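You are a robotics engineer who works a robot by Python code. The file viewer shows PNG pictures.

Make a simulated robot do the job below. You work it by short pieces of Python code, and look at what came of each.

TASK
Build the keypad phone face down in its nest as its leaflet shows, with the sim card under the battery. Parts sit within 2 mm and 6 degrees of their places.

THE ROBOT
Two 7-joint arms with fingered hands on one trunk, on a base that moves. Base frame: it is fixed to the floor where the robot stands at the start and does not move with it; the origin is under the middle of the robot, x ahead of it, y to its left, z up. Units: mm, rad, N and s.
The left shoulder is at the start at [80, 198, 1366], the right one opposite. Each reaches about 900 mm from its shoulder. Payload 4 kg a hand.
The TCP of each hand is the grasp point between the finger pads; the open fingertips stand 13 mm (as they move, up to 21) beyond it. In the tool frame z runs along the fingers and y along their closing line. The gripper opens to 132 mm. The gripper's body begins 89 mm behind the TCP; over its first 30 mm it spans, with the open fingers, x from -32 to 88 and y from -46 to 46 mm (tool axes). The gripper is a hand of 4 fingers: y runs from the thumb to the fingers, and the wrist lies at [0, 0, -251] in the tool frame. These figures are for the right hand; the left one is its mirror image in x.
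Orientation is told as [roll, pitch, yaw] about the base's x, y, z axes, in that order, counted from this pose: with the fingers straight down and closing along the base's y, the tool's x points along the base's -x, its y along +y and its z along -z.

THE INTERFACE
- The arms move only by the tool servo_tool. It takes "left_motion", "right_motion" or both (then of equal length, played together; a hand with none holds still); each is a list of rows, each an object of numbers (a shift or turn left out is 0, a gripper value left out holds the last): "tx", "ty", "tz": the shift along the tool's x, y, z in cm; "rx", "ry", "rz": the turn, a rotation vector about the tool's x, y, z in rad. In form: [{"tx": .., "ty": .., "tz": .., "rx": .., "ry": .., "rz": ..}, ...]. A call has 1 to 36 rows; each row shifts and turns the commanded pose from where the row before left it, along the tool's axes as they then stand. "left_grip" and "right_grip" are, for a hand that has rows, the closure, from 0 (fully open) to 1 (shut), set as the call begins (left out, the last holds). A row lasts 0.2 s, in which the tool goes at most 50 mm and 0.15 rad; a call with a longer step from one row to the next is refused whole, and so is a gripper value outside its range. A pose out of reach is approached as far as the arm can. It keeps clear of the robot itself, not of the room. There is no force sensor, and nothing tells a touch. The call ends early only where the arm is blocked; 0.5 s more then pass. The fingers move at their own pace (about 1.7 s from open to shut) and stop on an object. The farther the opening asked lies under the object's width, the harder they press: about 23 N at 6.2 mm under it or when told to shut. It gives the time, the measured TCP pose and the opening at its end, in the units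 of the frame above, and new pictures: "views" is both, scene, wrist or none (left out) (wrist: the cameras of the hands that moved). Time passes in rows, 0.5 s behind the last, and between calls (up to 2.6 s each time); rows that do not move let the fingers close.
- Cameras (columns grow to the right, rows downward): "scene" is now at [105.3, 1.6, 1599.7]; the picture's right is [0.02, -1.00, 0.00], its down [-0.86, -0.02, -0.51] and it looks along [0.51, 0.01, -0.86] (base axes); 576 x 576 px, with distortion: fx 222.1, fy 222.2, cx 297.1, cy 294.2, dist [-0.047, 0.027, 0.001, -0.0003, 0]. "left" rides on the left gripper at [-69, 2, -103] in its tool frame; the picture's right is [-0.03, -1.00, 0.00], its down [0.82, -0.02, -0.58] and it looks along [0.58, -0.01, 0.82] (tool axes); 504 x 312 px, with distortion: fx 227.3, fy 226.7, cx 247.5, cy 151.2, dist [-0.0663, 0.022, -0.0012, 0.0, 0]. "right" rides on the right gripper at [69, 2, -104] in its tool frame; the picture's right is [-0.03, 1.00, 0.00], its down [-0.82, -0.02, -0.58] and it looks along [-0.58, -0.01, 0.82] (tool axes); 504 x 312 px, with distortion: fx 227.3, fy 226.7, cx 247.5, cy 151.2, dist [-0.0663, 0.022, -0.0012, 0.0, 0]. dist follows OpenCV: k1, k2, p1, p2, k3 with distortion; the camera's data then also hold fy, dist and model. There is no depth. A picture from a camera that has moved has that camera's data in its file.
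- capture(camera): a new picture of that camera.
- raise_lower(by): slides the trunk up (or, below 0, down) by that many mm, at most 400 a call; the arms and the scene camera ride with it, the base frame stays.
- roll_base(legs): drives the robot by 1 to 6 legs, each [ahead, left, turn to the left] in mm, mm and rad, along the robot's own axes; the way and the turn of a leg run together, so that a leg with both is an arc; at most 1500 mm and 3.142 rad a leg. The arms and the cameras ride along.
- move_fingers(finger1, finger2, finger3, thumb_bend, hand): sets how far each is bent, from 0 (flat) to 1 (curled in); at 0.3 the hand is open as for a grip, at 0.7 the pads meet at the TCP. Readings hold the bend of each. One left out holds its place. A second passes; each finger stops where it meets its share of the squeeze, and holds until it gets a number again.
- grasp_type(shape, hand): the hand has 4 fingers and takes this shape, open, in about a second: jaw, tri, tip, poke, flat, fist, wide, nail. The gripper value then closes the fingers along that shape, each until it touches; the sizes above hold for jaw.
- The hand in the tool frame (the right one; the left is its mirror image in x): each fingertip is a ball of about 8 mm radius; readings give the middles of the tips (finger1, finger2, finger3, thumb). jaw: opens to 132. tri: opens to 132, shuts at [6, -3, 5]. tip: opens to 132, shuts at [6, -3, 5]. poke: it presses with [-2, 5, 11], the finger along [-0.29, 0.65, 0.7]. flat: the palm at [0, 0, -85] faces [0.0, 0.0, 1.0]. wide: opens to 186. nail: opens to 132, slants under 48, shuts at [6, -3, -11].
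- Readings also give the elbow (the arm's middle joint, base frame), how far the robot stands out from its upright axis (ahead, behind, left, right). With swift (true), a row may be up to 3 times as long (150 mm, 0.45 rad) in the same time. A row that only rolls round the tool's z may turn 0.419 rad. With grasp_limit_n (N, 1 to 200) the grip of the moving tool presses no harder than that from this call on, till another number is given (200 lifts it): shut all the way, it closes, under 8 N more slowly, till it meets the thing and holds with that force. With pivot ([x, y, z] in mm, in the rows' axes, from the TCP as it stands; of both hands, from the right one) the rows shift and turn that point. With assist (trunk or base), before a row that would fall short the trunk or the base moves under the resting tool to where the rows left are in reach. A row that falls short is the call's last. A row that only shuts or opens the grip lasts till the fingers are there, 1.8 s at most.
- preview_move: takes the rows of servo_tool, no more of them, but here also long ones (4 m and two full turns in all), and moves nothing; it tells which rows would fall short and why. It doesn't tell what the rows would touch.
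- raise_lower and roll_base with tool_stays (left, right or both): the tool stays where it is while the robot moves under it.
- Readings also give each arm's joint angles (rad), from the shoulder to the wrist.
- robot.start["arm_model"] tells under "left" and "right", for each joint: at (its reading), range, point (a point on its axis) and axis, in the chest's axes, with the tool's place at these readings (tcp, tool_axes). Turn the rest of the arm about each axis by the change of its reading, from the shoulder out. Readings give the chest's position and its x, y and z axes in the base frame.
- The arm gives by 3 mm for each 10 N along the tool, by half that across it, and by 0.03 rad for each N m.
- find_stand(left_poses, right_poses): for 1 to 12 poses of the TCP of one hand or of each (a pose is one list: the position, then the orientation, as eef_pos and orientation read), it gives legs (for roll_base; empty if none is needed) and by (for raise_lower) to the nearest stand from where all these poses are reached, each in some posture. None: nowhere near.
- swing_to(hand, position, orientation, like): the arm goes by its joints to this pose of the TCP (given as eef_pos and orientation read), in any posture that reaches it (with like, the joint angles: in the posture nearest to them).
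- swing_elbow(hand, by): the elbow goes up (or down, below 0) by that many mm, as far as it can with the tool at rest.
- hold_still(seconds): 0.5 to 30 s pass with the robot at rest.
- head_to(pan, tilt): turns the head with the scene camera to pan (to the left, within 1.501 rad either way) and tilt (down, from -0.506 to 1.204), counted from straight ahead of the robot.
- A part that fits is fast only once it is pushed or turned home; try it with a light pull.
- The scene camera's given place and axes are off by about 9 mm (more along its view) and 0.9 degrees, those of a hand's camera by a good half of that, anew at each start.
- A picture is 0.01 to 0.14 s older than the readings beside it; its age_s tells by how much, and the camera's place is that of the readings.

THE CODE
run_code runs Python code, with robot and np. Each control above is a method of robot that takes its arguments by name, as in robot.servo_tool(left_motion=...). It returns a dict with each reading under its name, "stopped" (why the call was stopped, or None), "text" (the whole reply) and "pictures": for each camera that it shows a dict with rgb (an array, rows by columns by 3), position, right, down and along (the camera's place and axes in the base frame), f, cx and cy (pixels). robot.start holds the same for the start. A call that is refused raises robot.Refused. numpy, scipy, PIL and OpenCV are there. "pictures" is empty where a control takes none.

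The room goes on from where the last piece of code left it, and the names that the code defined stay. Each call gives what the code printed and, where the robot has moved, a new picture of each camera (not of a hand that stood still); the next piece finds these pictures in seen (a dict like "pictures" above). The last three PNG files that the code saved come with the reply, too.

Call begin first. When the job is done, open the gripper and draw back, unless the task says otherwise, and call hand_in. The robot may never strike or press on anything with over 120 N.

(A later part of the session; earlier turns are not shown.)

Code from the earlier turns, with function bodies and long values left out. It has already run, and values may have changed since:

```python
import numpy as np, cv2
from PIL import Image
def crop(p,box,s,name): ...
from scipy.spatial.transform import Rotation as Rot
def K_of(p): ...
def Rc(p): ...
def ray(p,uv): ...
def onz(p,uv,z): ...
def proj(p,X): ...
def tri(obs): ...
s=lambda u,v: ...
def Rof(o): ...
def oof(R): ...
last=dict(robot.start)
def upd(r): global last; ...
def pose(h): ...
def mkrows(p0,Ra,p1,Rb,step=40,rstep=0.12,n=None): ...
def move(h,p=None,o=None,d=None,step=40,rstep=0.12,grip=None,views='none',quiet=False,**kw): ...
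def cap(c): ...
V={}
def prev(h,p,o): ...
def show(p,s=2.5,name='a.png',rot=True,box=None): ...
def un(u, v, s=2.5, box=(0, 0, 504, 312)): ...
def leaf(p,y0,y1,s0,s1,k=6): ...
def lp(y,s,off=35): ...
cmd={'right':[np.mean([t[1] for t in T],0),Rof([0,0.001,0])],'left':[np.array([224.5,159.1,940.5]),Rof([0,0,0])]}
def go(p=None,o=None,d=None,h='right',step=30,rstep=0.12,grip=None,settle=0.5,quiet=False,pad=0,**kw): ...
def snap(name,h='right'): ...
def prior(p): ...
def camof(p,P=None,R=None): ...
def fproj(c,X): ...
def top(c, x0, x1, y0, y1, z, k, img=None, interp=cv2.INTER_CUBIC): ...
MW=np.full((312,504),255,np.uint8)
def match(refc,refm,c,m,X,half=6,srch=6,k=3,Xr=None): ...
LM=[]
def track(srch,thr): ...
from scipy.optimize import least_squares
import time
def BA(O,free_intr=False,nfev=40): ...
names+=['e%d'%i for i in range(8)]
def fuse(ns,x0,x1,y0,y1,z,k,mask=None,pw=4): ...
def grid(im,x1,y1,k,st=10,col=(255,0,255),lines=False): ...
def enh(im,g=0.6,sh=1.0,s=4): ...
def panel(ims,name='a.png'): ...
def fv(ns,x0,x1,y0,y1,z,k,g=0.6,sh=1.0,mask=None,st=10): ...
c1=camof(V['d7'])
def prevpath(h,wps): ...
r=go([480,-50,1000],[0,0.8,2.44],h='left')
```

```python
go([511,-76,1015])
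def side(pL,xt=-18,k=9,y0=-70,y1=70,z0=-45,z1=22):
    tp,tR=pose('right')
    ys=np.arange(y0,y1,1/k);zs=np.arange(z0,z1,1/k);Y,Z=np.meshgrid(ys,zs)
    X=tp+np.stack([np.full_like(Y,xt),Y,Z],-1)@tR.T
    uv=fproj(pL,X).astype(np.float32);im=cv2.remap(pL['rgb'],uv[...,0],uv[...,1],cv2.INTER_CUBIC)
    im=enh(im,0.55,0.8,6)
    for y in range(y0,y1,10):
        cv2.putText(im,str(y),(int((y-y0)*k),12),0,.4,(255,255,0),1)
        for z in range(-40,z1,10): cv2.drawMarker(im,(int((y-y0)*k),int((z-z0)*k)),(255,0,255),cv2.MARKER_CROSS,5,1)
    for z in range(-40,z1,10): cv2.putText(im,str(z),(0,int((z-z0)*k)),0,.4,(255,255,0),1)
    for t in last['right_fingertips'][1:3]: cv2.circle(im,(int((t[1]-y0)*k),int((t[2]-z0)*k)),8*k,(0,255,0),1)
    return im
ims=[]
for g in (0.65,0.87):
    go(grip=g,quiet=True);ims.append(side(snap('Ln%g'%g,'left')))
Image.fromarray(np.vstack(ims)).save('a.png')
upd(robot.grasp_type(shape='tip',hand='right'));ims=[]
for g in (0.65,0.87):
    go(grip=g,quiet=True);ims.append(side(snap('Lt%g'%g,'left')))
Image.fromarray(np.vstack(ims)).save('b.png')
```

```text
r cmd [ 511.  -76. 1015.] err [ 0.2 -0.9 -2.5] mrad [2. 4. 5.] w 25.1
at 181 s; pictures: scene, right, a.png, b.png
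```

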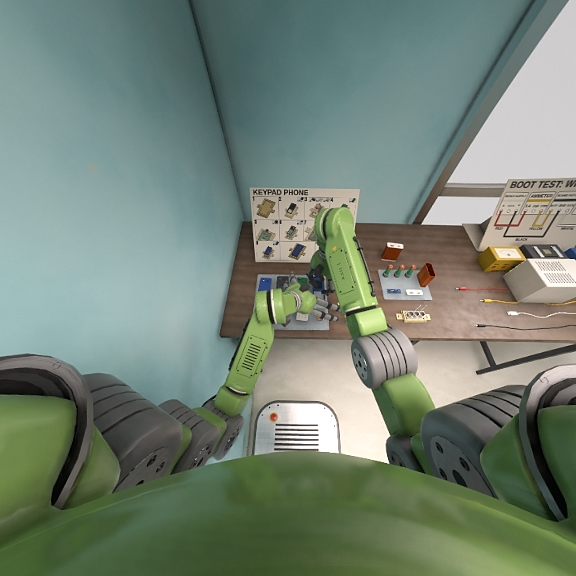

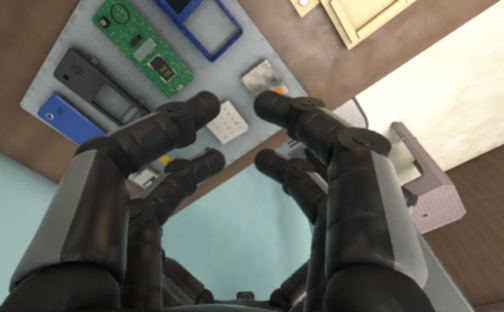

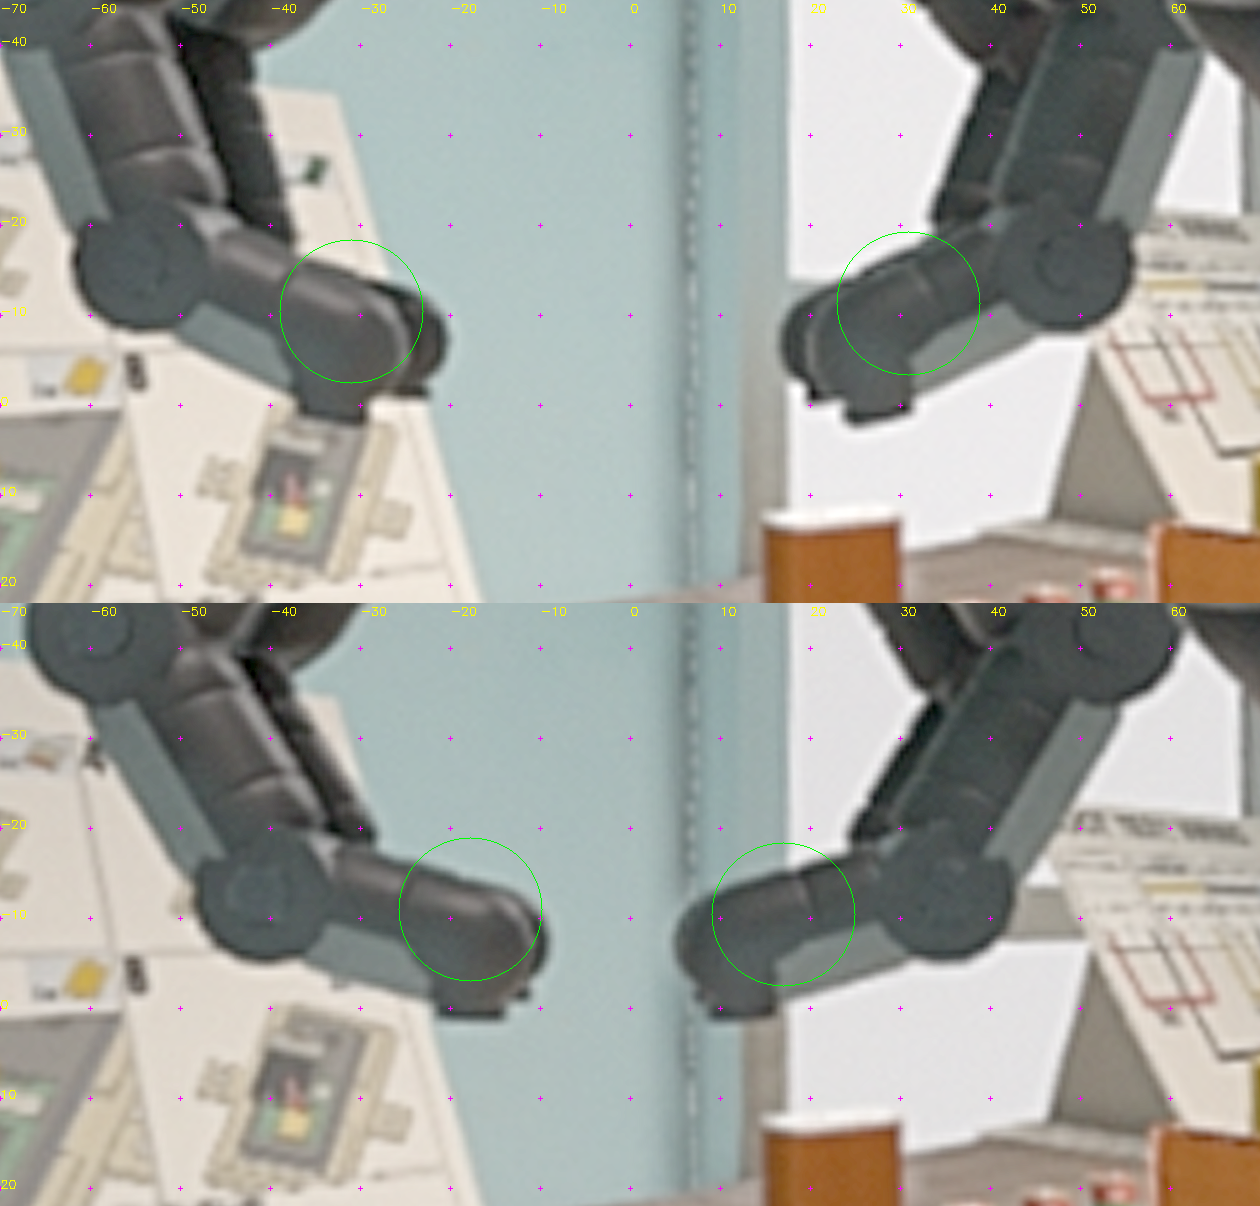

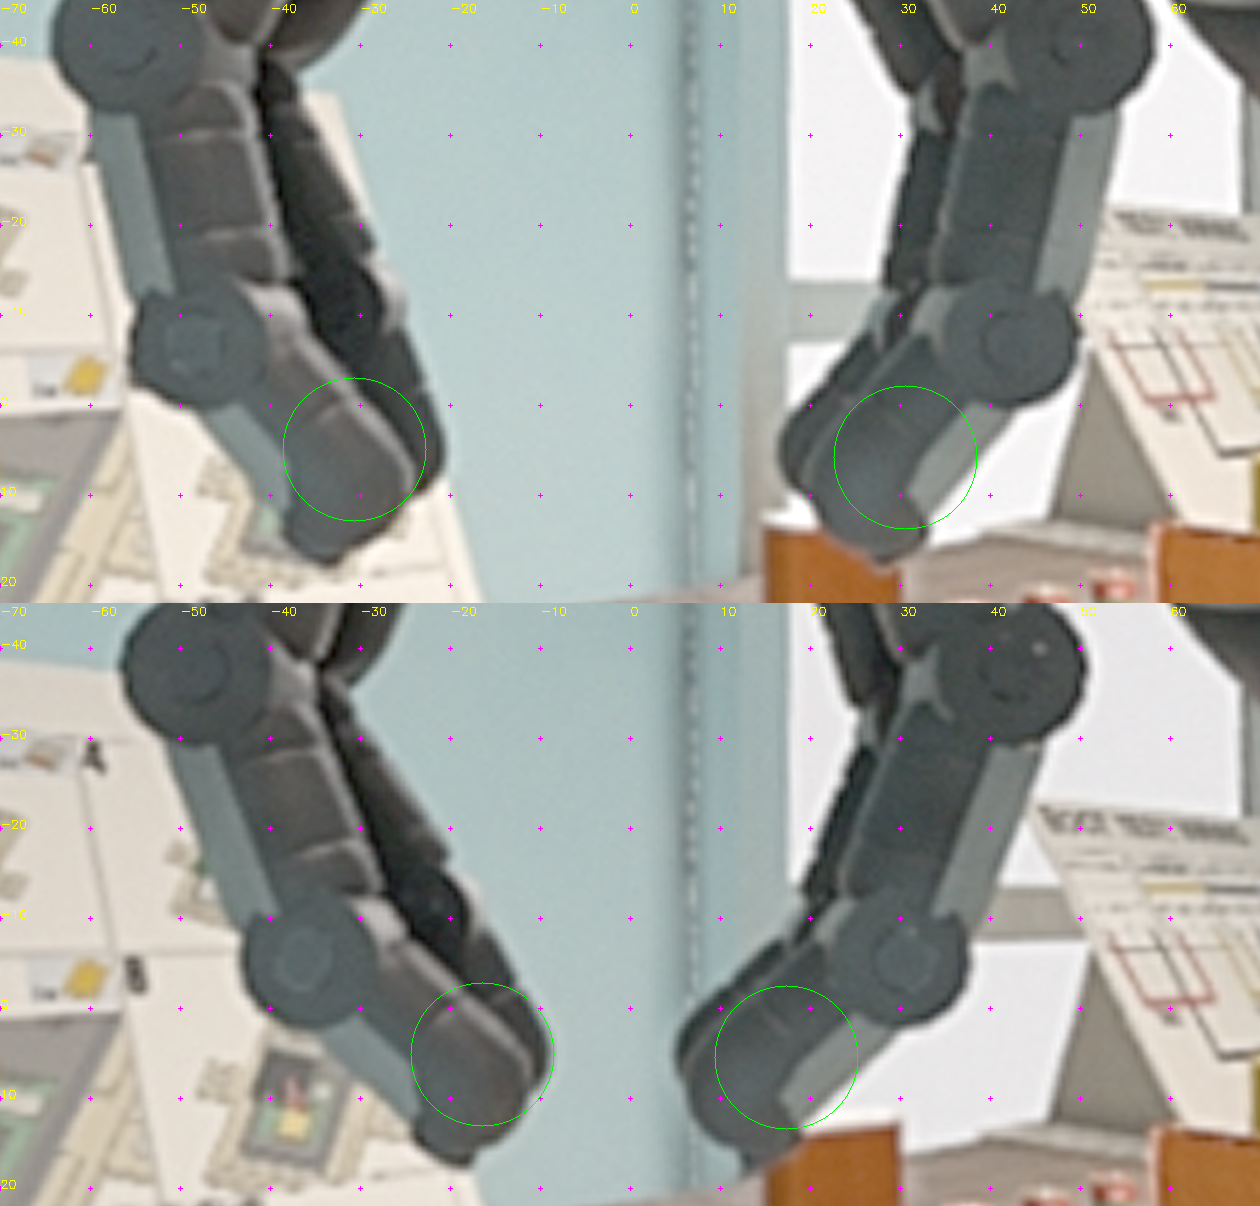

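```python
go([560,-150,1005])
go([400,20,985],[0,0.5,2.44],h='left')
upd(robot.grasp_type(shape='jaw',hand='left'))
r=go([320,100,960],[0,0.1,2.6],h='left',grip=0.6)
r=go([235,150,930],[0,0,3.0],h='left');print(r['left_elbow'],r['stands out'])
go([560,-150,950],[0,0,1.2]);go([560,-100,920],[0,0,0])
upd(robot.grasp_type(shape='nail',hand='right'))
MALL=np.full((312,504),255,np.uint8);MALL[:2]=0;MALL[:,:2]=0;MALL[:,-2:]=0;MALL[255:]=0
GONE=[]  # boxes (x0,x1,y0,y1) whose landmarks are no longer valid
def lm_ok(l):
    X=l['X'];return l.get('n',0)>=4 and l['err']<0.6 and not any(b[0]<X[0]<b[1] and b[2]<X[1]<b[3] and X[2]>b[4] for b in GONE)
def loc(p,verbose=True,thr=0.85,srch=3):
    P0,Q0=prior(p);p['est']=(P0,Q0)
    for rep in range(2):
        c=camof(p);X=[];U=[]
        for l in LM:
            if not lm_ok(l): continue
            uv=fproj(c,l['X'])
            if not(5<uv[0]<499 and 5<uv[1]<250) or np.linalg.norm(l['X']-c['position'])>270: continue
            r=match(camof(V[l['ref']]),MW,c,MALL,l['X'],half=5,srch=srch if rep==0 else 2)
            if r and r[1]>thr and r[2]>0.004: X.append(l['X']);U.append(r[0])
        if len(X)<2:
            p['nlm']=len(X)
            if verbose: print('loc: too few landmarks',len(X))
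            return p['est']
        X=np.array(X);U=np.array(U)
        def f(x):
            e=(fproj(camof(p,P0+x[:3],Rot.from_rotvec(x[3:]/200).as_matrix()@Q0),X)-U)/0.35;n2=(e**2).sum(1,keepdims=True)+1e-9
            return np.r_[(e*np.sqrt(np.log1p(n2/3)*3/n2)).ravel(),x/np.array([.55,.55,.55,.15,.15,.2])]
        s=least_squares(f,np.zeros(6));x=s.x
        p['est']=(P0+x[:3],Rot.from_rotvec(x[3:]/200).as_matrix()@Q0)
    e=np.linalg.norm(fproj(camof(p),X)-U,axis=1);sd=np.sqrt(np.diag(np.linalg.inv(s.jac.T@s.jac)));p['nlm']=len(X);p['lmX']=X;p['lme']=e
    if verbose: print('loc',p['name'],'n',len(X),'med %.2f'%np.median(e),'P',p['est'][0],'o',np.round(oof(p['est'][1]),4).tolist(),'vs reading',x[:3],'sd',sd[:3])
    return p['est']
cnt=[0]
def look(name=None,sync=True,**kw):
    cnt[0]+=1;p=snap(name or 'v%d'%cnt[0]);P,Q=loc(p,**kw)
    if sync: cmd['right']=[P.copy(),Q.copy()]
    return p
t=time.time();go(grip=0.6);p=look();print(time.time()-t)
for i in range(3):
    go([590,-78.2,900-5*i],[0,0,0]);p=look()
```

```text
r cmd [ 560. -150. 1005.] err [ 0.2 -0.4 -3. ] mrad [-0.  6.  4.] w 17.3
l cmd [400.  20. 985.] err [-1.2  0.2  0.7] mrad [-1. -0.  5.] w 184.8
l cmd [320. 100. 960.] err [-0.9  0.2  0.7] mrad [-1. -4. -1.] w 50.2
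l cmd [235. 150. 930.] err [-1.2  0.4  0. ] mrad [2. 1. 3.] w 52.5
[-43.6, 236.6, 1084.2] [639.0, 275.0, 298.0, 275.0]
r cmd [ 560. -150.  950.] err [ 1.7  0.1 -2.5] mrad [3. 3. 4.] w 17.3
r cmd [ 560. -100.  920.] err [-0.2 -1.2 -1.9] mrad [-0.  3.  6.] w 17.3
r cmd [ 560. -100.  920.] err [-0.1 -1.2 -2. ] mrad [-0.  1.  7.] w 51.8
loc v1 n 26 med 0.36 P [ 560.82 -100.09  918.02] o [-0.001, 0.0011, 0.0068] vs reading [ 0.61  0.16 -0.22] sd [0.08 0.09 0.1 ]
4.516258955001831
r cmd [590.  -78.2 900. ] err [0.8 0.3 0. ] mrad [ 0.  5. -3.] w 51.8
loc v2 n 25 med 0.17 P [590.31 -78.27 899.1 ] o [-0.0001, 0.003, -0.0032] vs reading [ 0.11 -0.51 -0.18] sd [0.07 0.08 0.14]
r cmd [590.  -78.2 895. ] err [-1.4  0.5  1.4] mrad [-0. -5. -3.] w 51.8
loc v3 n 23 med 0.20 P [589.63 -78.31 895.44] o [0.0001, -0.0051, -0.0033] vs reading [ 0.1  -0.51 -0.57] sd [0.07 0.08 0.14]
r cmd [590.  -78.2 890. ] err [-1.6  0.2  1.1] mrad [-3.  5.  5.] w 51.8
loc v4 n 21 med 0.12 P [589.32 -77.87 890.91] o [-0.002, 0.0045, 0.0051] vs reading [ 0.08  0.33 -0.21] sd [0.07 0.08 0.13]
at 203 s; pictures: scene, right, left
```

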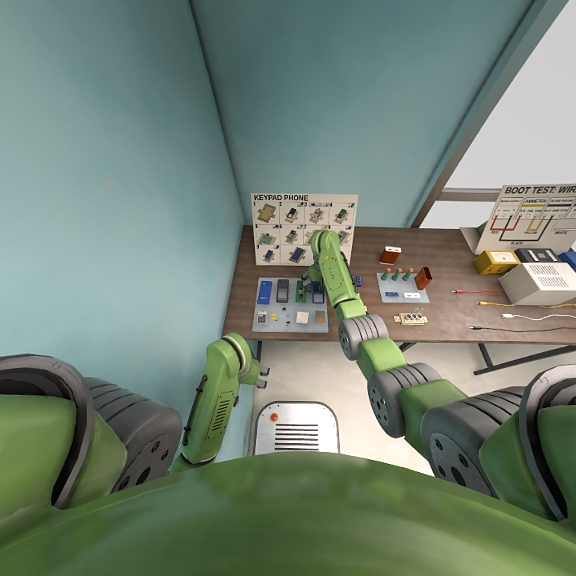

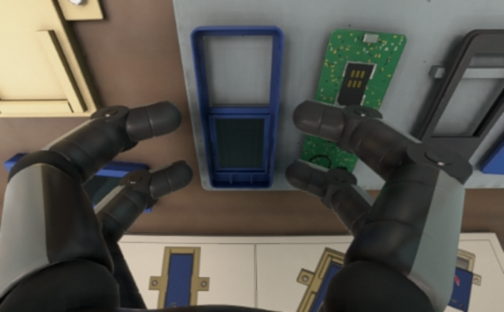

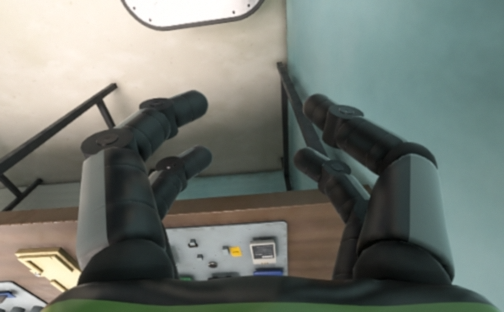

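```python
TC={}
def tmpl(li):
    return LM[li]
prevP=cmd['right'][0].copy()
for d in ([1,0,0],[0,-0.5,0],[0,0,-1],[0,0,-3],[0.5,0.5,0],[0,0,-5],[-0.3,0,0],[0,0,2]):
    go(d=d,quiet=True);p=look(verbose=False);P=p['est'][0]
    print(d,'->',P-prevP,np.round(oof(p['est'][1]),4).tolist(),last['chest position']);prevP=P.copy()
```

```text
[1, 0, 0] -> [ 1.39 -0.24 -0.28] [-0.0025, 0.0058, 0.006] [1.3, 0.2, 1393.1]
[0, -0.5, 0] -> [-0.02 -0.65  0.11] [-0.0019, 0.0049, 0.0056] [1.3, 0.2, 1393.1]
[0, 0, -1] -> [ 0.06  0.41 -0.84] [-0.0017, 0.0055, 0.0056] [1.3, 0.2, 1393.1]
[0, 0, -3] -> [-0.14 -0.43 -3.47] [-0.0017, 0.0051, 0.0056] [1.3, 0.2, 1393.1]
[0.5, 0.5, 0] -> [1.02 0.77 0.41] [-0.0012, 0.005, 0.0065] [1.3, 0.2, 1393.1]
[0, 0, -5] -> [-0.16 -0.28 -5.06] [-0.0016, 0.0052, 0.0055] [1.4, 0.2, 1393.1]
[-0.3, 0, 0] -> [-0.   -0.02  0.03] [-0.0016, 0.0052, 0.0054] [1.4, 0.2, 1393.1]
[0, 0, 2] -> [ 0.03 -0.21  1.42] [-0.0005, 0.0053, 0.0056] [1.4, 0.2, 1393.1]
at 211 s; pictures: scene, right
```

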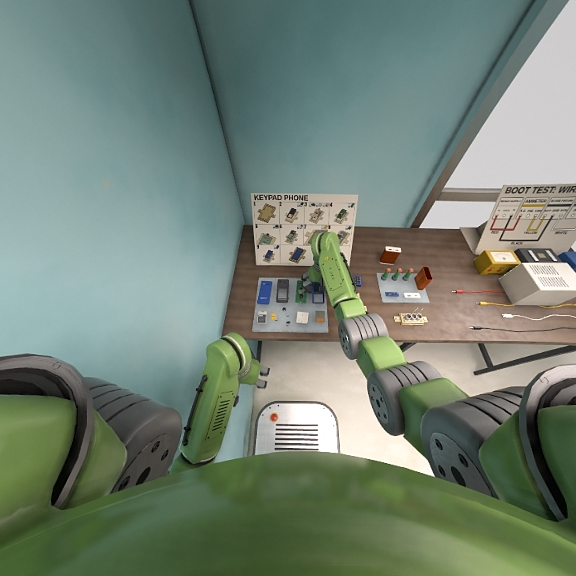

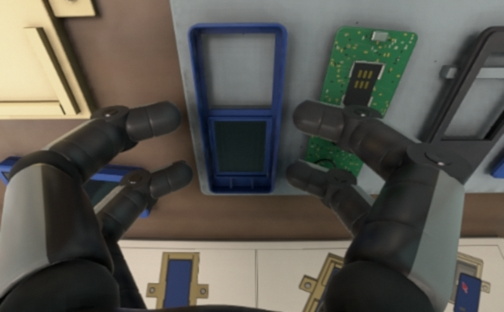

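```python
from scipy.ndimage import map_coordinates,gaussian_filter1d
def rect_samples(L,W,r,ds=2.5):
    S=[]
    for s in np.linspace(-(L/2-r),L/2-r,max(2,int((L-2*r)/ds)+1)): S+=[(s/(L/2),1,0,1),(s/(L/2),-1,0,-1)]
    for s in np.linspace(-(W/2-r),W/2-r,max(2,int((W-2*r)/ds)+1)): S+=[(1,s/(W/2),1,0),(-1,s/(W/2),-1,0)]
    return np.array(S,float)
def circ_samples(n=24):
    a=np.arange(n)*2*np.pi/n;return np.c_[np.cos(a),np.sin(a),np.cos(a),np.sin(a)]
def pts_of(q,S):
    R=Rot.from_euler('xyz',[q.get('roll',0),q.get('pitch',0),q['yaw']]).as_matrix()
    P=np.c_[S[:,0]*q['L']/2,S[:,1]*q['W']/2,np.zeros(len(S))]@R.T+[q['x'],q['y'],q['z']]
    return P,np.c_[S[:,2:4],np.zeros(len(S))]@R.T
def edge_find(c,P,N,rng,feat,mask,mins):
    ts=np.arange(-rng-0.6,rng+0.61,0.1);T=np.cross(N,[0,0,1.])
    X=P[:,None,None]+N[:,None,None]*ts[None,:,None,None]+T[:,None,None]*np.array([-.8,-.4,0,.4,.8])[None,None,:,None]
    uv=fproj(c,X);im=feat(c['rgb'].astype(np.float32))
    pr=map_coordinates(im,[uv[...,1],uv[...,0]],order=3,mode='nearest').mean(2)
    ok=map_coordinates(mask,[uv[...,1],uv[...,0]],order=0,cval=0).min((1,2))>0
    g=-gaussian_filter1d(pr,2,axis=1,order=1)[:,6:-6]*10;ts=ts[6:-6]
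    j=g.argmax(1);ok&=(j>0)&(j<len(ts)-1)&(g.max(1)>mins);j=np.clip(j,1,len(ts)-2);i=np.arange(len(P))
    a,b,cc=g[i,j-1],g[i,j],g[i,j+1];t=ts[j]+0.1*0.5*(a-cc)/np.minimum(a-2*b+cc,-1e-9)
    return t,ok
def fit(ps,q,free,feat,r=4,rngs=(2,1.2,0.8),sil=True,S=None,mins=4,pri=None,sel=None,masks=None,maxd=230,verbose=True,cams=None):
    q=dict(q);S=rect_samples(q['L'],q['W'],r) if S is None else S
    if sel is not None: S=S[sel(S)]
    cams=cams or [camof(p) for p in ps];q0=dict(q)
    for rng in rngs:
        P,N=pts_of(q,S);obs=[]
        for p,c in zip(ps,cams):
            m=masks if masks is not None else (MW if p.get('shape')=='wide' else p.get('mask',MALL))
            t,ok=edge_find(c,P,N,rng,feat,m,mins);v=c['position']-P;dist=np.linalg.norm(v,axis=1)
            ok&=dist<maxd
            if sil: ok&=(v*N).sum(1)/dist<(0.03 if sil is True else sil)
            if ok.any():
                E=P[ok]+N[ok]*t[ok,None]-c['position'];obs.append((np.where(ok)[0],c['position'],E,150/dist[ok]))
        if not obs: print('no edges');return q
        idx=np.concatenate([o[0] for o in obs]);Cc=np.concatenate([np.tile(o[1],(len(o[0]),1)) for o in obs]);E=np.concatenate([o[2] for o in obs]);w=np.concatenate([o[3] for o in obs])
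        def mk(x):
            qq=dict(q);qq.update(zip(free,x))
            if 'W' not in free and q0['L']==q0['W']: qq['W']=qq['L']
            return qq
        def res(x):
            qq=mk(x);P,N=pts_of(qq,S);P=P[idx];N=N[idx]
            up=Rot.from_euler('xyz',[qq.get('roll',0),qq.get('pitch',0),qq['yaw']]).as_matrix()[:,2]
            Y=Cc+E*(((P-Cc)@up)/(E@up))[:,None]
            return ((Y-P)*N).sum(1)
        def f(x):
            e=res(x)*w/0.15;e=np.sign(e)*np.sqrt(2*np.log1p(e*e/2))
            return np.r_[e,[(x[free.index(k)]-q0.get(k,0))/s for k,s in (pri or {}).items()]]
        s=least_squares(f,[q.get(k,0) for k in free],x_scale=[0.02 if k in('yaw','roll','pitch') else 1 for k in free]);q=mk(s.x)
    e=res(s.x);sd=np.sqrt(np.diag(np.linalg.pinv(s.jac.T@s.jac)));q['_n']=len(e);q['_e']=np.median(abs(e))
    if verbose: print(' '.join('%s=%.2f(%.2f)'%(k+('°' if k in('yaw','roll','pitch') else ''),*(np.array([q[k],d])*(57.3 if k in('yaw','roll','pitch') else 1))) for k,d in zip(free,sd)),'n',len(e),'med %.2f'%q['_e'])
    return q
blue=lambda a:(a[...,2]-a[...,0])/(a.sum(2)+30)*400
green=lambda a:(a[...,1]-(a[...,0]+a[...,2])/2)/(a.sum(2)+30)*600
yellow=lambda a:(a[...,0]-a[...,2])/(a.sum(2)+30)*400
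bright=lambda a:a.mean(2)
dark=lambda a:-a.mean(2)
PV=[V[n] for n in names];A6=['x','y','z','yaw','L','W']
Q={}
def D(x,y,z,yaw,L,W): return dict(x=x,y=y,z=z,yaw=np.radians(yaw),L=L,W=W)
for k,q,ft,r in [('shell',D(591.6,-78.2,867.5,-.2,112,47),blue,6),('board',D(591.3,-10,862.4,-3.9,107.5,43.5),green,5),('frame',D(590.8,68.4,869.5,0,110,47),dark,6),('cover',D(583.5,141,865.1,-3.6,110.5,46.5),blue,6),('disp',D(478.9,-82.6,864.2,-2.6,46,36),bright,2),('keypad',D(472,-14,864,-6.5,46.3,43.3),bright,6),('batt',D(467.8,142,867.6,0,53,34),bright,3),('sim',D(477.9,100,855.2,2,25,15),yellow,4),('ear',D(453.3,40.8,856.3,5.5,9,14),dark,2.5)]:
    print(k,end=' ');Q[k]=fit(PV,q,A6,ft,r)
print('spk',end=' ');Q['spk']=fit(PV,D(509.6,58.8,858.3,0,10.5,10.5),['x','y','z','L'],dark,S=circ_samples(),sil=False)
print('nest',end=' ');Q['nest']=fit(PV,D(519.6,-212.9,859.5,0,139.5,76),A6,bright,2,sel=lambda S:(abs(S[:,0])>0.25))
print('kp hole',end=' ');Q['kph']=fit(PV,D(561,-78.2,861.5,0,42,38),A6,lambda a:-blue(a),2,sil=False)
print('window',end=' ');Q['win']=fit(PV,D(611,-78.2,862,0,42,32),A6,lambda a:-blue(a),2,sil=False)
print('mat',end=' ');Q['mat']=fit(PV,D(538,31,854.5,0,246,289),A6,lambda a:blue(a)+bright(a)/2,6)
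```

```text
shell x=591.34(0.03) y=-77.68(0.01) z=868.03(0.05) yaw°=0.01(0.02) L=111.67(0.07) W=47.96(0.04) n 651 med 0.21
board x=591.59(0.02) y=-9.77(0.01) z=861.51(0.03) yaw°=-3.72(0.02) L=107.44(0.06) W=43.47(0.03) n 702 med 0.15
frame x=591.79(0.02) y=68.29(0.01) z=866.53(0.03) yaw°=-0.03(0.02) L=112.06(0.05) W=47.95(0.03) n 714 med 0.07
cover x=584.48(0.04) y=141.69(0.03) z=863.10(0.10) yaw°=-3.82(0.03) L=111.72(0.11) W=47.57(0.07) n 274 med 0.10
disp x=478.70(0.02) y=-82.70(0.02) z=864.35(0.06) yaw°=-2.82(0.05) L=45.60(0.03) W=35.59(0.04) n 461 med 0.13
keypad x=471.95(0.01) y=-13.82(0.01) z=864.14(0.03) yaw°=-6.48(0.04) L=47.12(0.03) W=43.54(0.03) n 633 med 0.06
batt x=467.75(0.03) y=142.20(0.03) z=867.49(0.06) yaw°=-0.04(0.07) L=52.75(0.07) W=33.80(0.06) n 193 med 0.06
sim x=477.85(0.03) y=100.10(0.04) z=854.95(0.09) yaw°=2.27(0.24) L=24.94(0.07) W=15.18(0.08) n 118 med 0.09
ear x=453.40(0.03) y=40.88(0.04) z=856.50(0.10) yaw°=5.89(0.42) L=8.78(0.07) W=13.76(0.10) n 94 med 0.06
spk x=509.55(0.02) y=58.77(0.02) z=858.50(0.03) L=10.78(0.02) n 337 med 0.08
nest x=519.51(0.01) y=-212.88(0.01) z=858.94(0.03) yaw°=0.03(0.01) L=139.94(0.03) W=75.89(0.03) n 880 med 0.11
kp hole x=561.12(0.01) y=-78.15(0.01) z=861.74(0.03) yaw°=0.06(0.04) L=41.86(0.02) W=38.62(0.02) n 895 med 0.16
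window x=610.56(0.03) y=-78.28(0.02) z=862.91(0.04) yaw°=0.07(0.07) L=39.31(0.04) W=30.68(0.03) n 484 med 0.17
mat x=537.31(0.03) y=32.26(0.01) z=854.40(0.03) yaw°=-0.05(0.01) L=245.31(0.08) W=290.13(0.03) n 1344 med 0.10
at 211 s; pictures: none, as the robot has not moved
```

```python
def yaw_of(R): return oof(R)[2]
def settle_to(P,tol=0.35,n=4,**kw):
    for i in range(n):
        p=look(verbose=False);e=np.array(P)-p['est'][0]
        if abs(e).max()<tol or i==n-1: break
        go(d=e*0.85,quiet=True,**kw)
    print('at',p['est'][0],'o',np.round(oof(p['est'][1]),4).tolist(),'n',p['nlm'],'w',last['right_width'],'it',i)
    return p
def tipsw(p=None):
    P,R=p['est'] if p else cmd['right'];return P+np.array(last['right_fingertips'])@R.T
go([591.5,-78.1,872],grip=0.635);p=settle_to([591.5,-78.1,872])
go([591.5,-78.1,863.8],step=4);p=settle_to([591.5,-78.1,863.8])
print(last['right_fingertips'],tipsw(p));show(p,name='a.png')
```

```text
r cmd [591.5 -78.1 872. ] err [-0.1  0.5  0.7] mrad [-1. -0.  0.] w 48.7
at [591.02 -77.82 872.18] o [-0.0019, 0.0059, 0.0056] n 16 w 48.6 it 3
r cmd [591.5 -78.1 863.8] err [ 0.7  1.3 -1.5] mrad [-0. -1.  0.] w 48.6
at [591.69 -78.36 863.94] o [-0.0024, 0.0051, 0.005] n 12 w 48.6 it 1
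[[17.6, 32.0, -10.8], [-18.3, 32.6, -10.5], [-17.7, -31.2, -10.4], [17.7, -31.7, -9.9]] [[ 573.98  -46.42  874.76]
 [ 609.88  -45.64  874.27]
 [ 609.59 -109.44  874.33]
 [ 574.2  -110.12  874.01]]
at 218 s; pictures: scene, right, a.png
```

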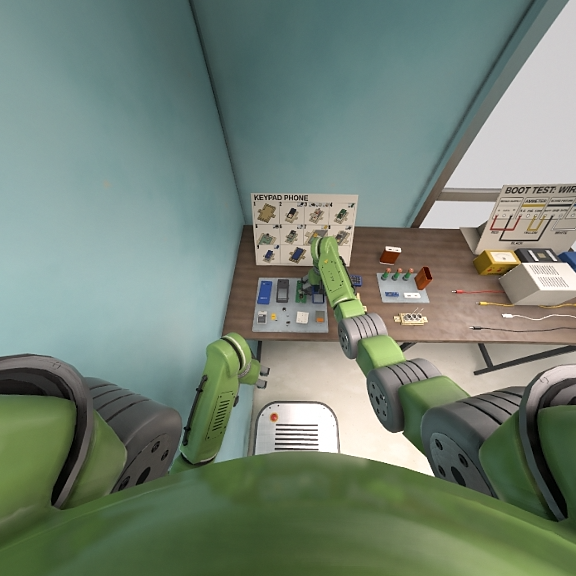

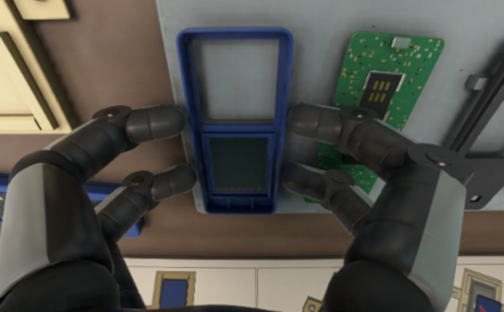

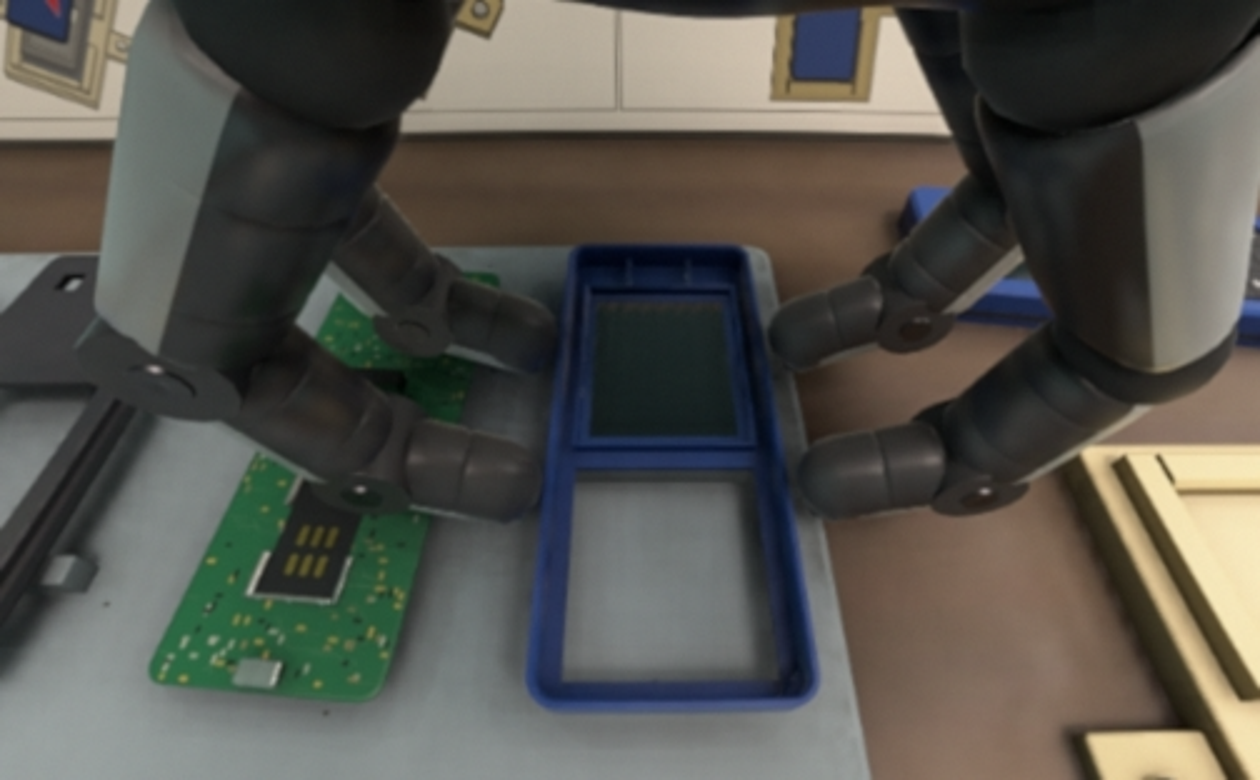

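```python
r=go(grip=1.0,grasp_limit_n=6);print(r['right_fingertips'],r['right_bend'])
r=upd(robot.hold_still(seconds=1));print(r['right_width'],r['right_fingertips'],r['right_bend'])
p=look();show(p,name='a.png')
```

```text
r cmd [591.69 -78.36 863.94] err [ 0.11 -0.34  0.36] mrad [ 2. -2.  1.] w 41.0
[[17.8, 28.5, -11.6], [-17.6, 28.1, -10.5], [-18.7, -28.1, -11.1], [18.6, -28.3, -10.8]] [0.62, 0.62, 0.62, 0.46]
41.0 [[17.8, 28.5, -11.6], [-17.6, 28.1, -10.5], [-18.7, -28.1, -11.1], [18.6, -28.3, -10.8]] [0.62, 0.62, 0.62, 0.46]
loc v19 n 12 med 0.16 P [591.71 -78.44 864.63] o [-0.0002, 0.004, 0.0051] vs reading [-0.11  0.42  0.48] sd [0.1  0.11 0.17]
at 221 s; pictures: scene, right, a.png
```

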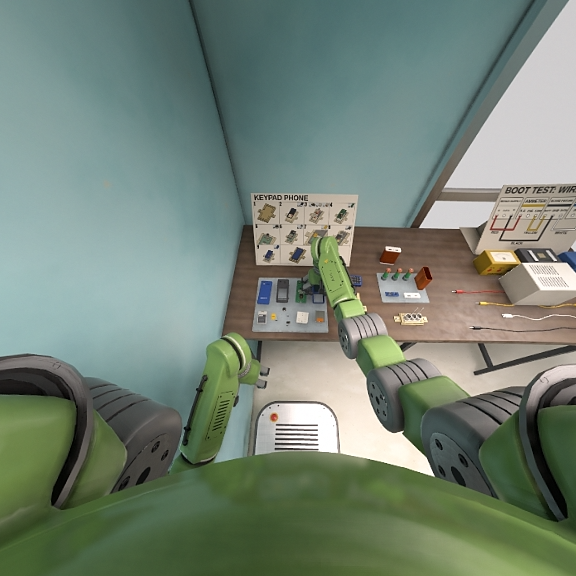

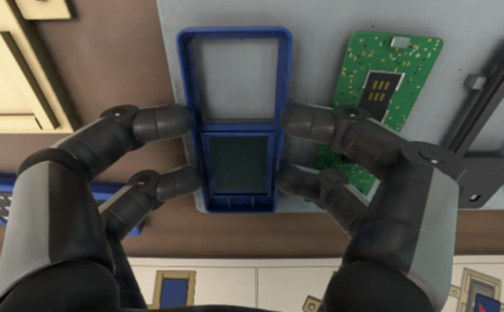

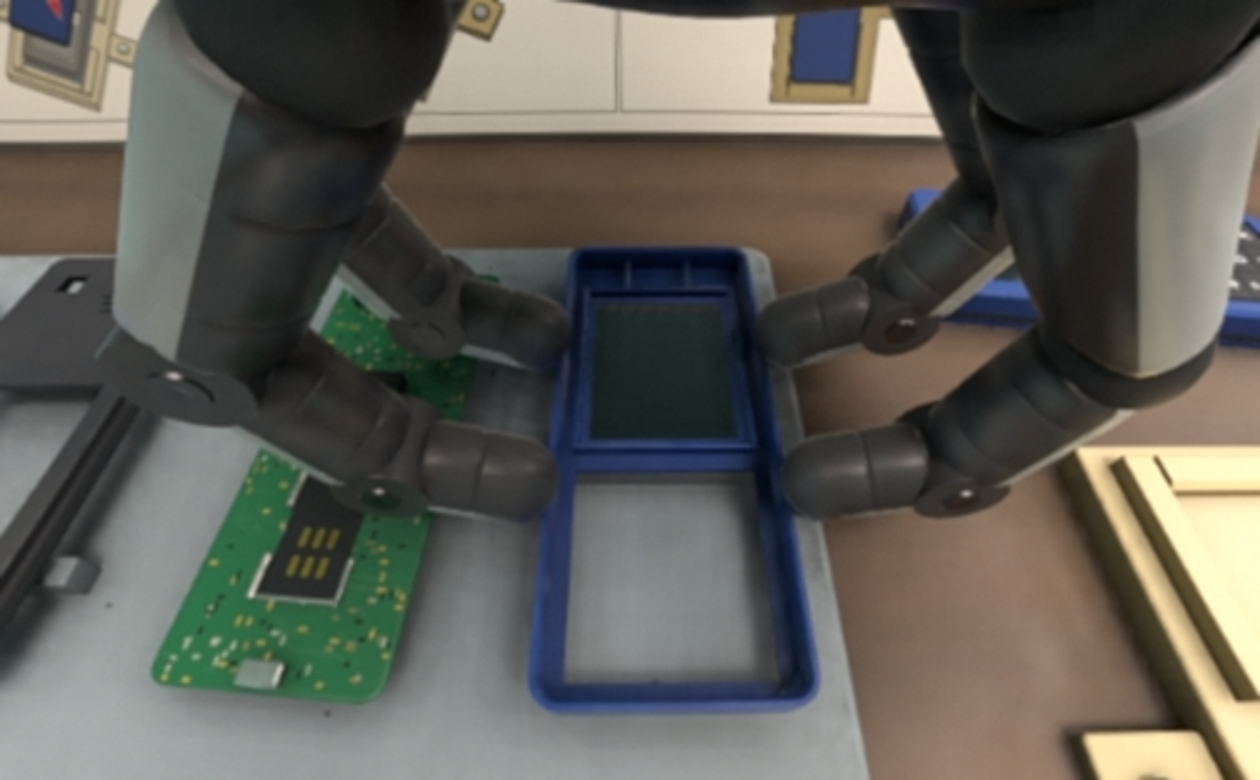

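```python
GONE.append((530,655,-108,-48,856))
r=go(d=[0,0,12],step=4);p=look();print(r['right_fingertips'])
q=dict(Q['shell']);q['z']+=11.5;q['y']=-78.1;q['L']=111.8;q['W']=47.8
def fmask(p,extra=0):
    m=MALL.copy();c=camof(p,np.zeros(3),np.eye(3))
    for t in p['tips']:
        s=np.sign(t[1])
        for dy,dz,rr in [(0,0,9.5),(0,5,7),(8,-2,9.5),(16,-5,10),(24,-9,12),(32,-20,14),(40,-35,16),(38,-55,18),(34,-75,20)]:
            X=t+np.array([0,s*dy,dz]);uv=fproj(c,X);dep=(X-c['position'])@c['along']
            cv2.circle(m,(int(uv[0]),int(uv[1])),int((rr+extra)*227/dep*1.05),0,-1)
    p['mask']=m;return m
fmask(p)
def draw(p,qs,name='a.png',s=3,box=(110,0,390,240),r=0):
    im=cv2.resize(enh(p['rgb'],0.7,0.5,1.5),None,fx=s,fy=s,interpolation=cv2.INTER_CUBIC);c=camof(p)
    for q in qs:
        S=circ_samples(40) if q['L']==q['W'] else rect_samples(q['L'],q['W'],r,2);P,_=pts_of(q,S)
        for u in fproj(c,P): cv2.circle(im,(int(round((u[0]+.5)*s*8-4)),int(round((u[1]+.5)*s*8-4))),6,(255,40,40),-1,cv2.LINE_AA,3)
    im=np.ascontiguousarray(im[box[1]*s:box[3]*s,box[0]*s:box[2]*s][::-1,::-1])
    if name: Image.fromarray(im).save(name)
    return im
q1=fit([p],q,['x','y','z','yaw','pitch'],blue,6,pri=dict(pitch=0.02));draw(p,[q1],s=4)
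```

```text
r cmd [591.71 -78.44 876.63] err [-0.41  0.74 -0.63] mrad [-2.  1.  1.] w 40.8
loc v20 n 12 med 0.22 P [591.08 -78.41 875.5 ] o [-0.002, 0.0047, 0.0053] vs reading [ 0.1  -0.4  -0.57] sd [0.08 0.11 0.18]
[[17.8, 28.5, -11.6], [-17.6, 28.1, -10.5], [-18.7, -28.1, -11.1], [18.6, -28.3, -10.8]]
x=590.07(0.31) y=-78.22(0.03) z=879.54(0.12) yaw°=0.34(0.04) pitch°=0.25(0.17) n 56 med 0.11
at 222 s; pictures: scene, right, a.png
```

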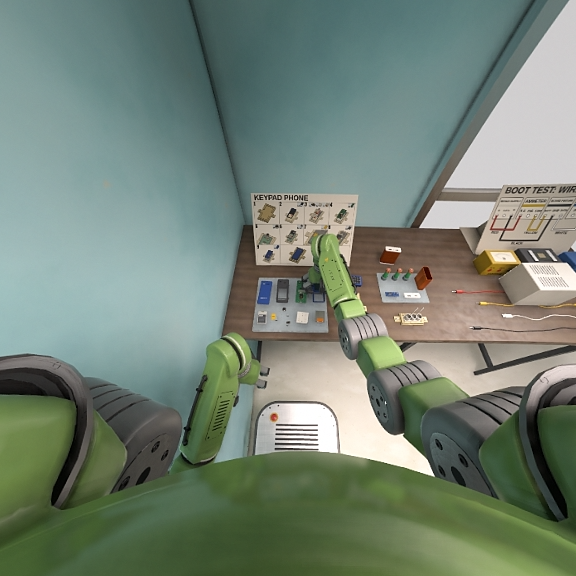

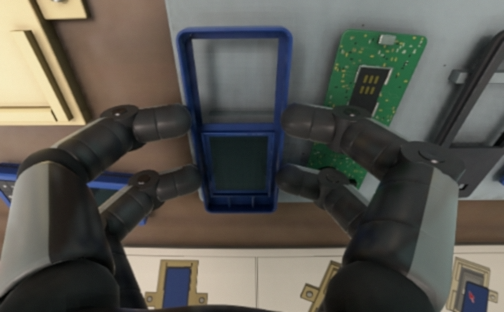

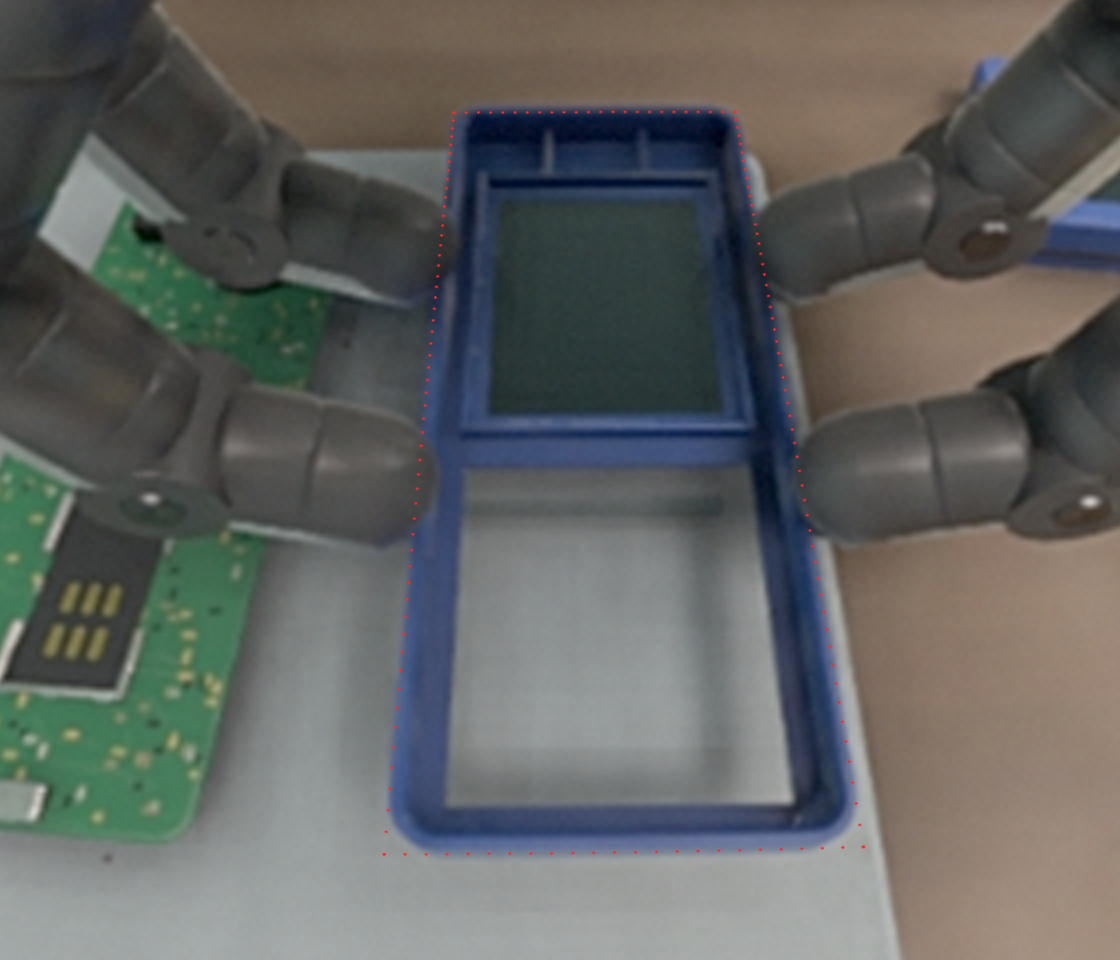

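```python
def rectm(L,W,r,z=0,x=0,y=0,feat=bright,sil=True,sel=None,ds=2.0,mins=4):
    S=rect_samples(L,W,r,ds) if r is not None else circ_samples(24)
    if sel is not None: S=S[sel(S)]
    return dict(P=np.c_[S[:,0]*L/2+x,S[:,1]*W/2+y,np.full(len(S),z)],N=np.c_[S[:,2:4],np.zeros(len(S))],feat=feat,sil=sil,mins=mins)
KEYS=['x','y','z','roll','pitch','yaw']
def Rq(q): return Rot.from_euler('xyz',q[3:]).as_matrix()
def fitm(ps,model,q,pri=(5,5,5,.03,.03,.2),rngs=(2,1.2,0.8),verbose=True,tag=''):
    q=np.array(q,float);q0=q.copy();pri=np.array(pri,float);cams=[camof(p) for p in ps]
    for rng in rngs:
        R=Rq(q);Pm=[];Nm=[];Cc=[];E=[];w=[]
        for m in model:
            P=m['P']@R.T+q[:3];N=m['N']@R.T
            for p,c in zip(ps,cams):
                mk=MW if p.get('shape')=='wide' else (p['mask'] if 'mask' in p else fmask(p))
                t,ok=edge_find(c,P,N,rng,m['feat'],mk,m['mins']);v=c['position']-P;dist=np.linalg.norm(v,axis=1);ok&=dist<240
                if m['sil']: ok&=(v*N).sum(1)/dist*(-1 if m['sil']=='hole' else 1)<0.03
                Pm.append(m['P'][ok]);Nm.append(m['N'][ok]);Cc.append(np.tile(c['position'],(ok.sum(),1)));E.append(P[ok]+N[ok]*t[ok,None]-c['position']);w.append(150/dist[ok])
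        Pm,Nm,Cc,E,w=map(np.concatenate,(Pm,Nm,Cc,E,w))
        if len(w)<3: print(tag,'no edges');return q
        def res(x):
            R=Rq(x);P=Pm@R.T+x[:3];up=R[:,2];Y=Cc+E*(((P-Cc)@up)/(E@up))[:,None];return ((Y-P)*(Nm@R.T)).sum(1)
        def f(x):
            e=res(x)*w/0.15;return np.r_[np.sign(e)*np.sqrt(2*np.log1p(e*e/2)),(x-q0)/pri]
        s=least_squares(f,q,x_scale=[1,1,1,.02,.02,.02]);q=s.x
    sd=np.sqrt(np.diag(np.linalg.pinv(s.jac.T@s.jac)));u=np.array([1,1,1,57.3,57.3,57.3])
    if verbose: print(tag,q*u,'sd',sd*u,'n',len(w),'med %.2f'%np.median(abs(res(q))))
    return q
def drawm(p,items,name='a.png',s=4,box=(110,0,390,240),g=0.7):
    im=cv2.resize(enh(p['rgb'],g,0.5,1.5),None,fx=s,fy=s,interpolation=cv2.INTER_CUBIC);c=camof(p)
    for (model,q),col in zip(items,[(255,40,40),(40,255,40),(255,255,0),(0,255,255)]):
        for m in model:
            for u in fproj(c,m['P']@Rq(q).T+q[:3]): cv2.circle(im,(int(round((u[0]+.5)*s*8-4)),int(round((u[1]+.5)*s*8-4))),7,col,-1,cv2.LINE_AA,3)
    im=np.ascontiguousarray(im[box[1]*s:box[3]*s,box[0]*s:box[2]*s][::-1,::-1])
    if name: Image.fromarray(im).save(name)
    return im
def q2T(q): T=np.eye(4);T[:3,:3]=Rq(q);T[:3,3]=q[:3];return T
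def T2q(T): return np.r_[T[:3,3],Rot.from_matrix(T[:3,:3]).as_euler('xyz')]
def Th(p): T=np.eye(4);T[:3,:3]=p['est'][1];T[:3,3]=p['est'][0];return T
def inhand(p,q): return np.linalg.inv(Th(p))@q2T(q)
nb=lambda a:-blue(a)
M={}
M['shell']=[rectm(111.8,47.8,6,feat=blue),rectm(41.9,38.6,2,z=-6.3,x=-30.3,feat=nb,sil=False),rectm(39.3,30.7,2,z=-5.1,x=19.1,feat=nb,sil=False)]
qs=fitm(PV,M['shell'],[591.5,-78.1,868,0,0,0],tag='survey')
for n in ('v18','v19'): qq=fitm([V[n]],M['shell'],qs,tag=n)
qq[2]+=11;qq=fitm([V['v20']],M['shell'],qq,tag='v20');H=inhand(V['v20'],qq);print(H[:3,3])
go(d=[0,0,12],step=10);go([519.5,-212.9,887],step=25);p=look()
q=fitm([p],M['shell'],T2q(Th(p)@H),tag='held');drawm(p,[(M['shell'],q)])
```

```text
survey [591.43 -78.   868.    -0.17   0.25  -0.  ] sd [0.01 0.01 0.01 0.05 0.02 0.02] n 2651 med 0.23
v18 [591.31 -78.31 868.35   0.2    0.15   0.04] sd [0.04 0.03 0.06 0.17 0.06 0.04] n 184 med 0.20
v19 [591.39 -78.05 867.87  -0.63  -0.38   0.38] sd [0.03 0.03 0.07 0.19 0.07 0.04] n 180 med 0.18
v20 [590.55 -78.21 879.22  -0.71   0.16   0.34] sd [0.03 0.03 0.05 0.18 0.05 0.03] n 193 med 0.12
[ 0.54  0.2  -3.72]
r cmd [591.08 -78.41 887.5 ] err [1.92 0.41 0.9 ] mrad [ 0.  0. -0.] w 40.8
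r cmd [ 519.5 -212.9  887. ] err [-0.1  0.6 -0.6] mrad [ 4. -3. -0.] w 40.2
loc v21 n 4 med 0.17 P [ 520.09 -212.57  886.97] o [0.0006, 0.0025, 0.0053] vs reading [0.65 0.04 0.13] sd [0.21 0.19 0.23]
held [ 519.48 -211.87  890.69   -1.6     0.62    0.28] sd [0.03 0.03 0.05 0.21 0.06 0.03] n 196 med 0.12
at 225 s; pictures: scene, right, a.png
```

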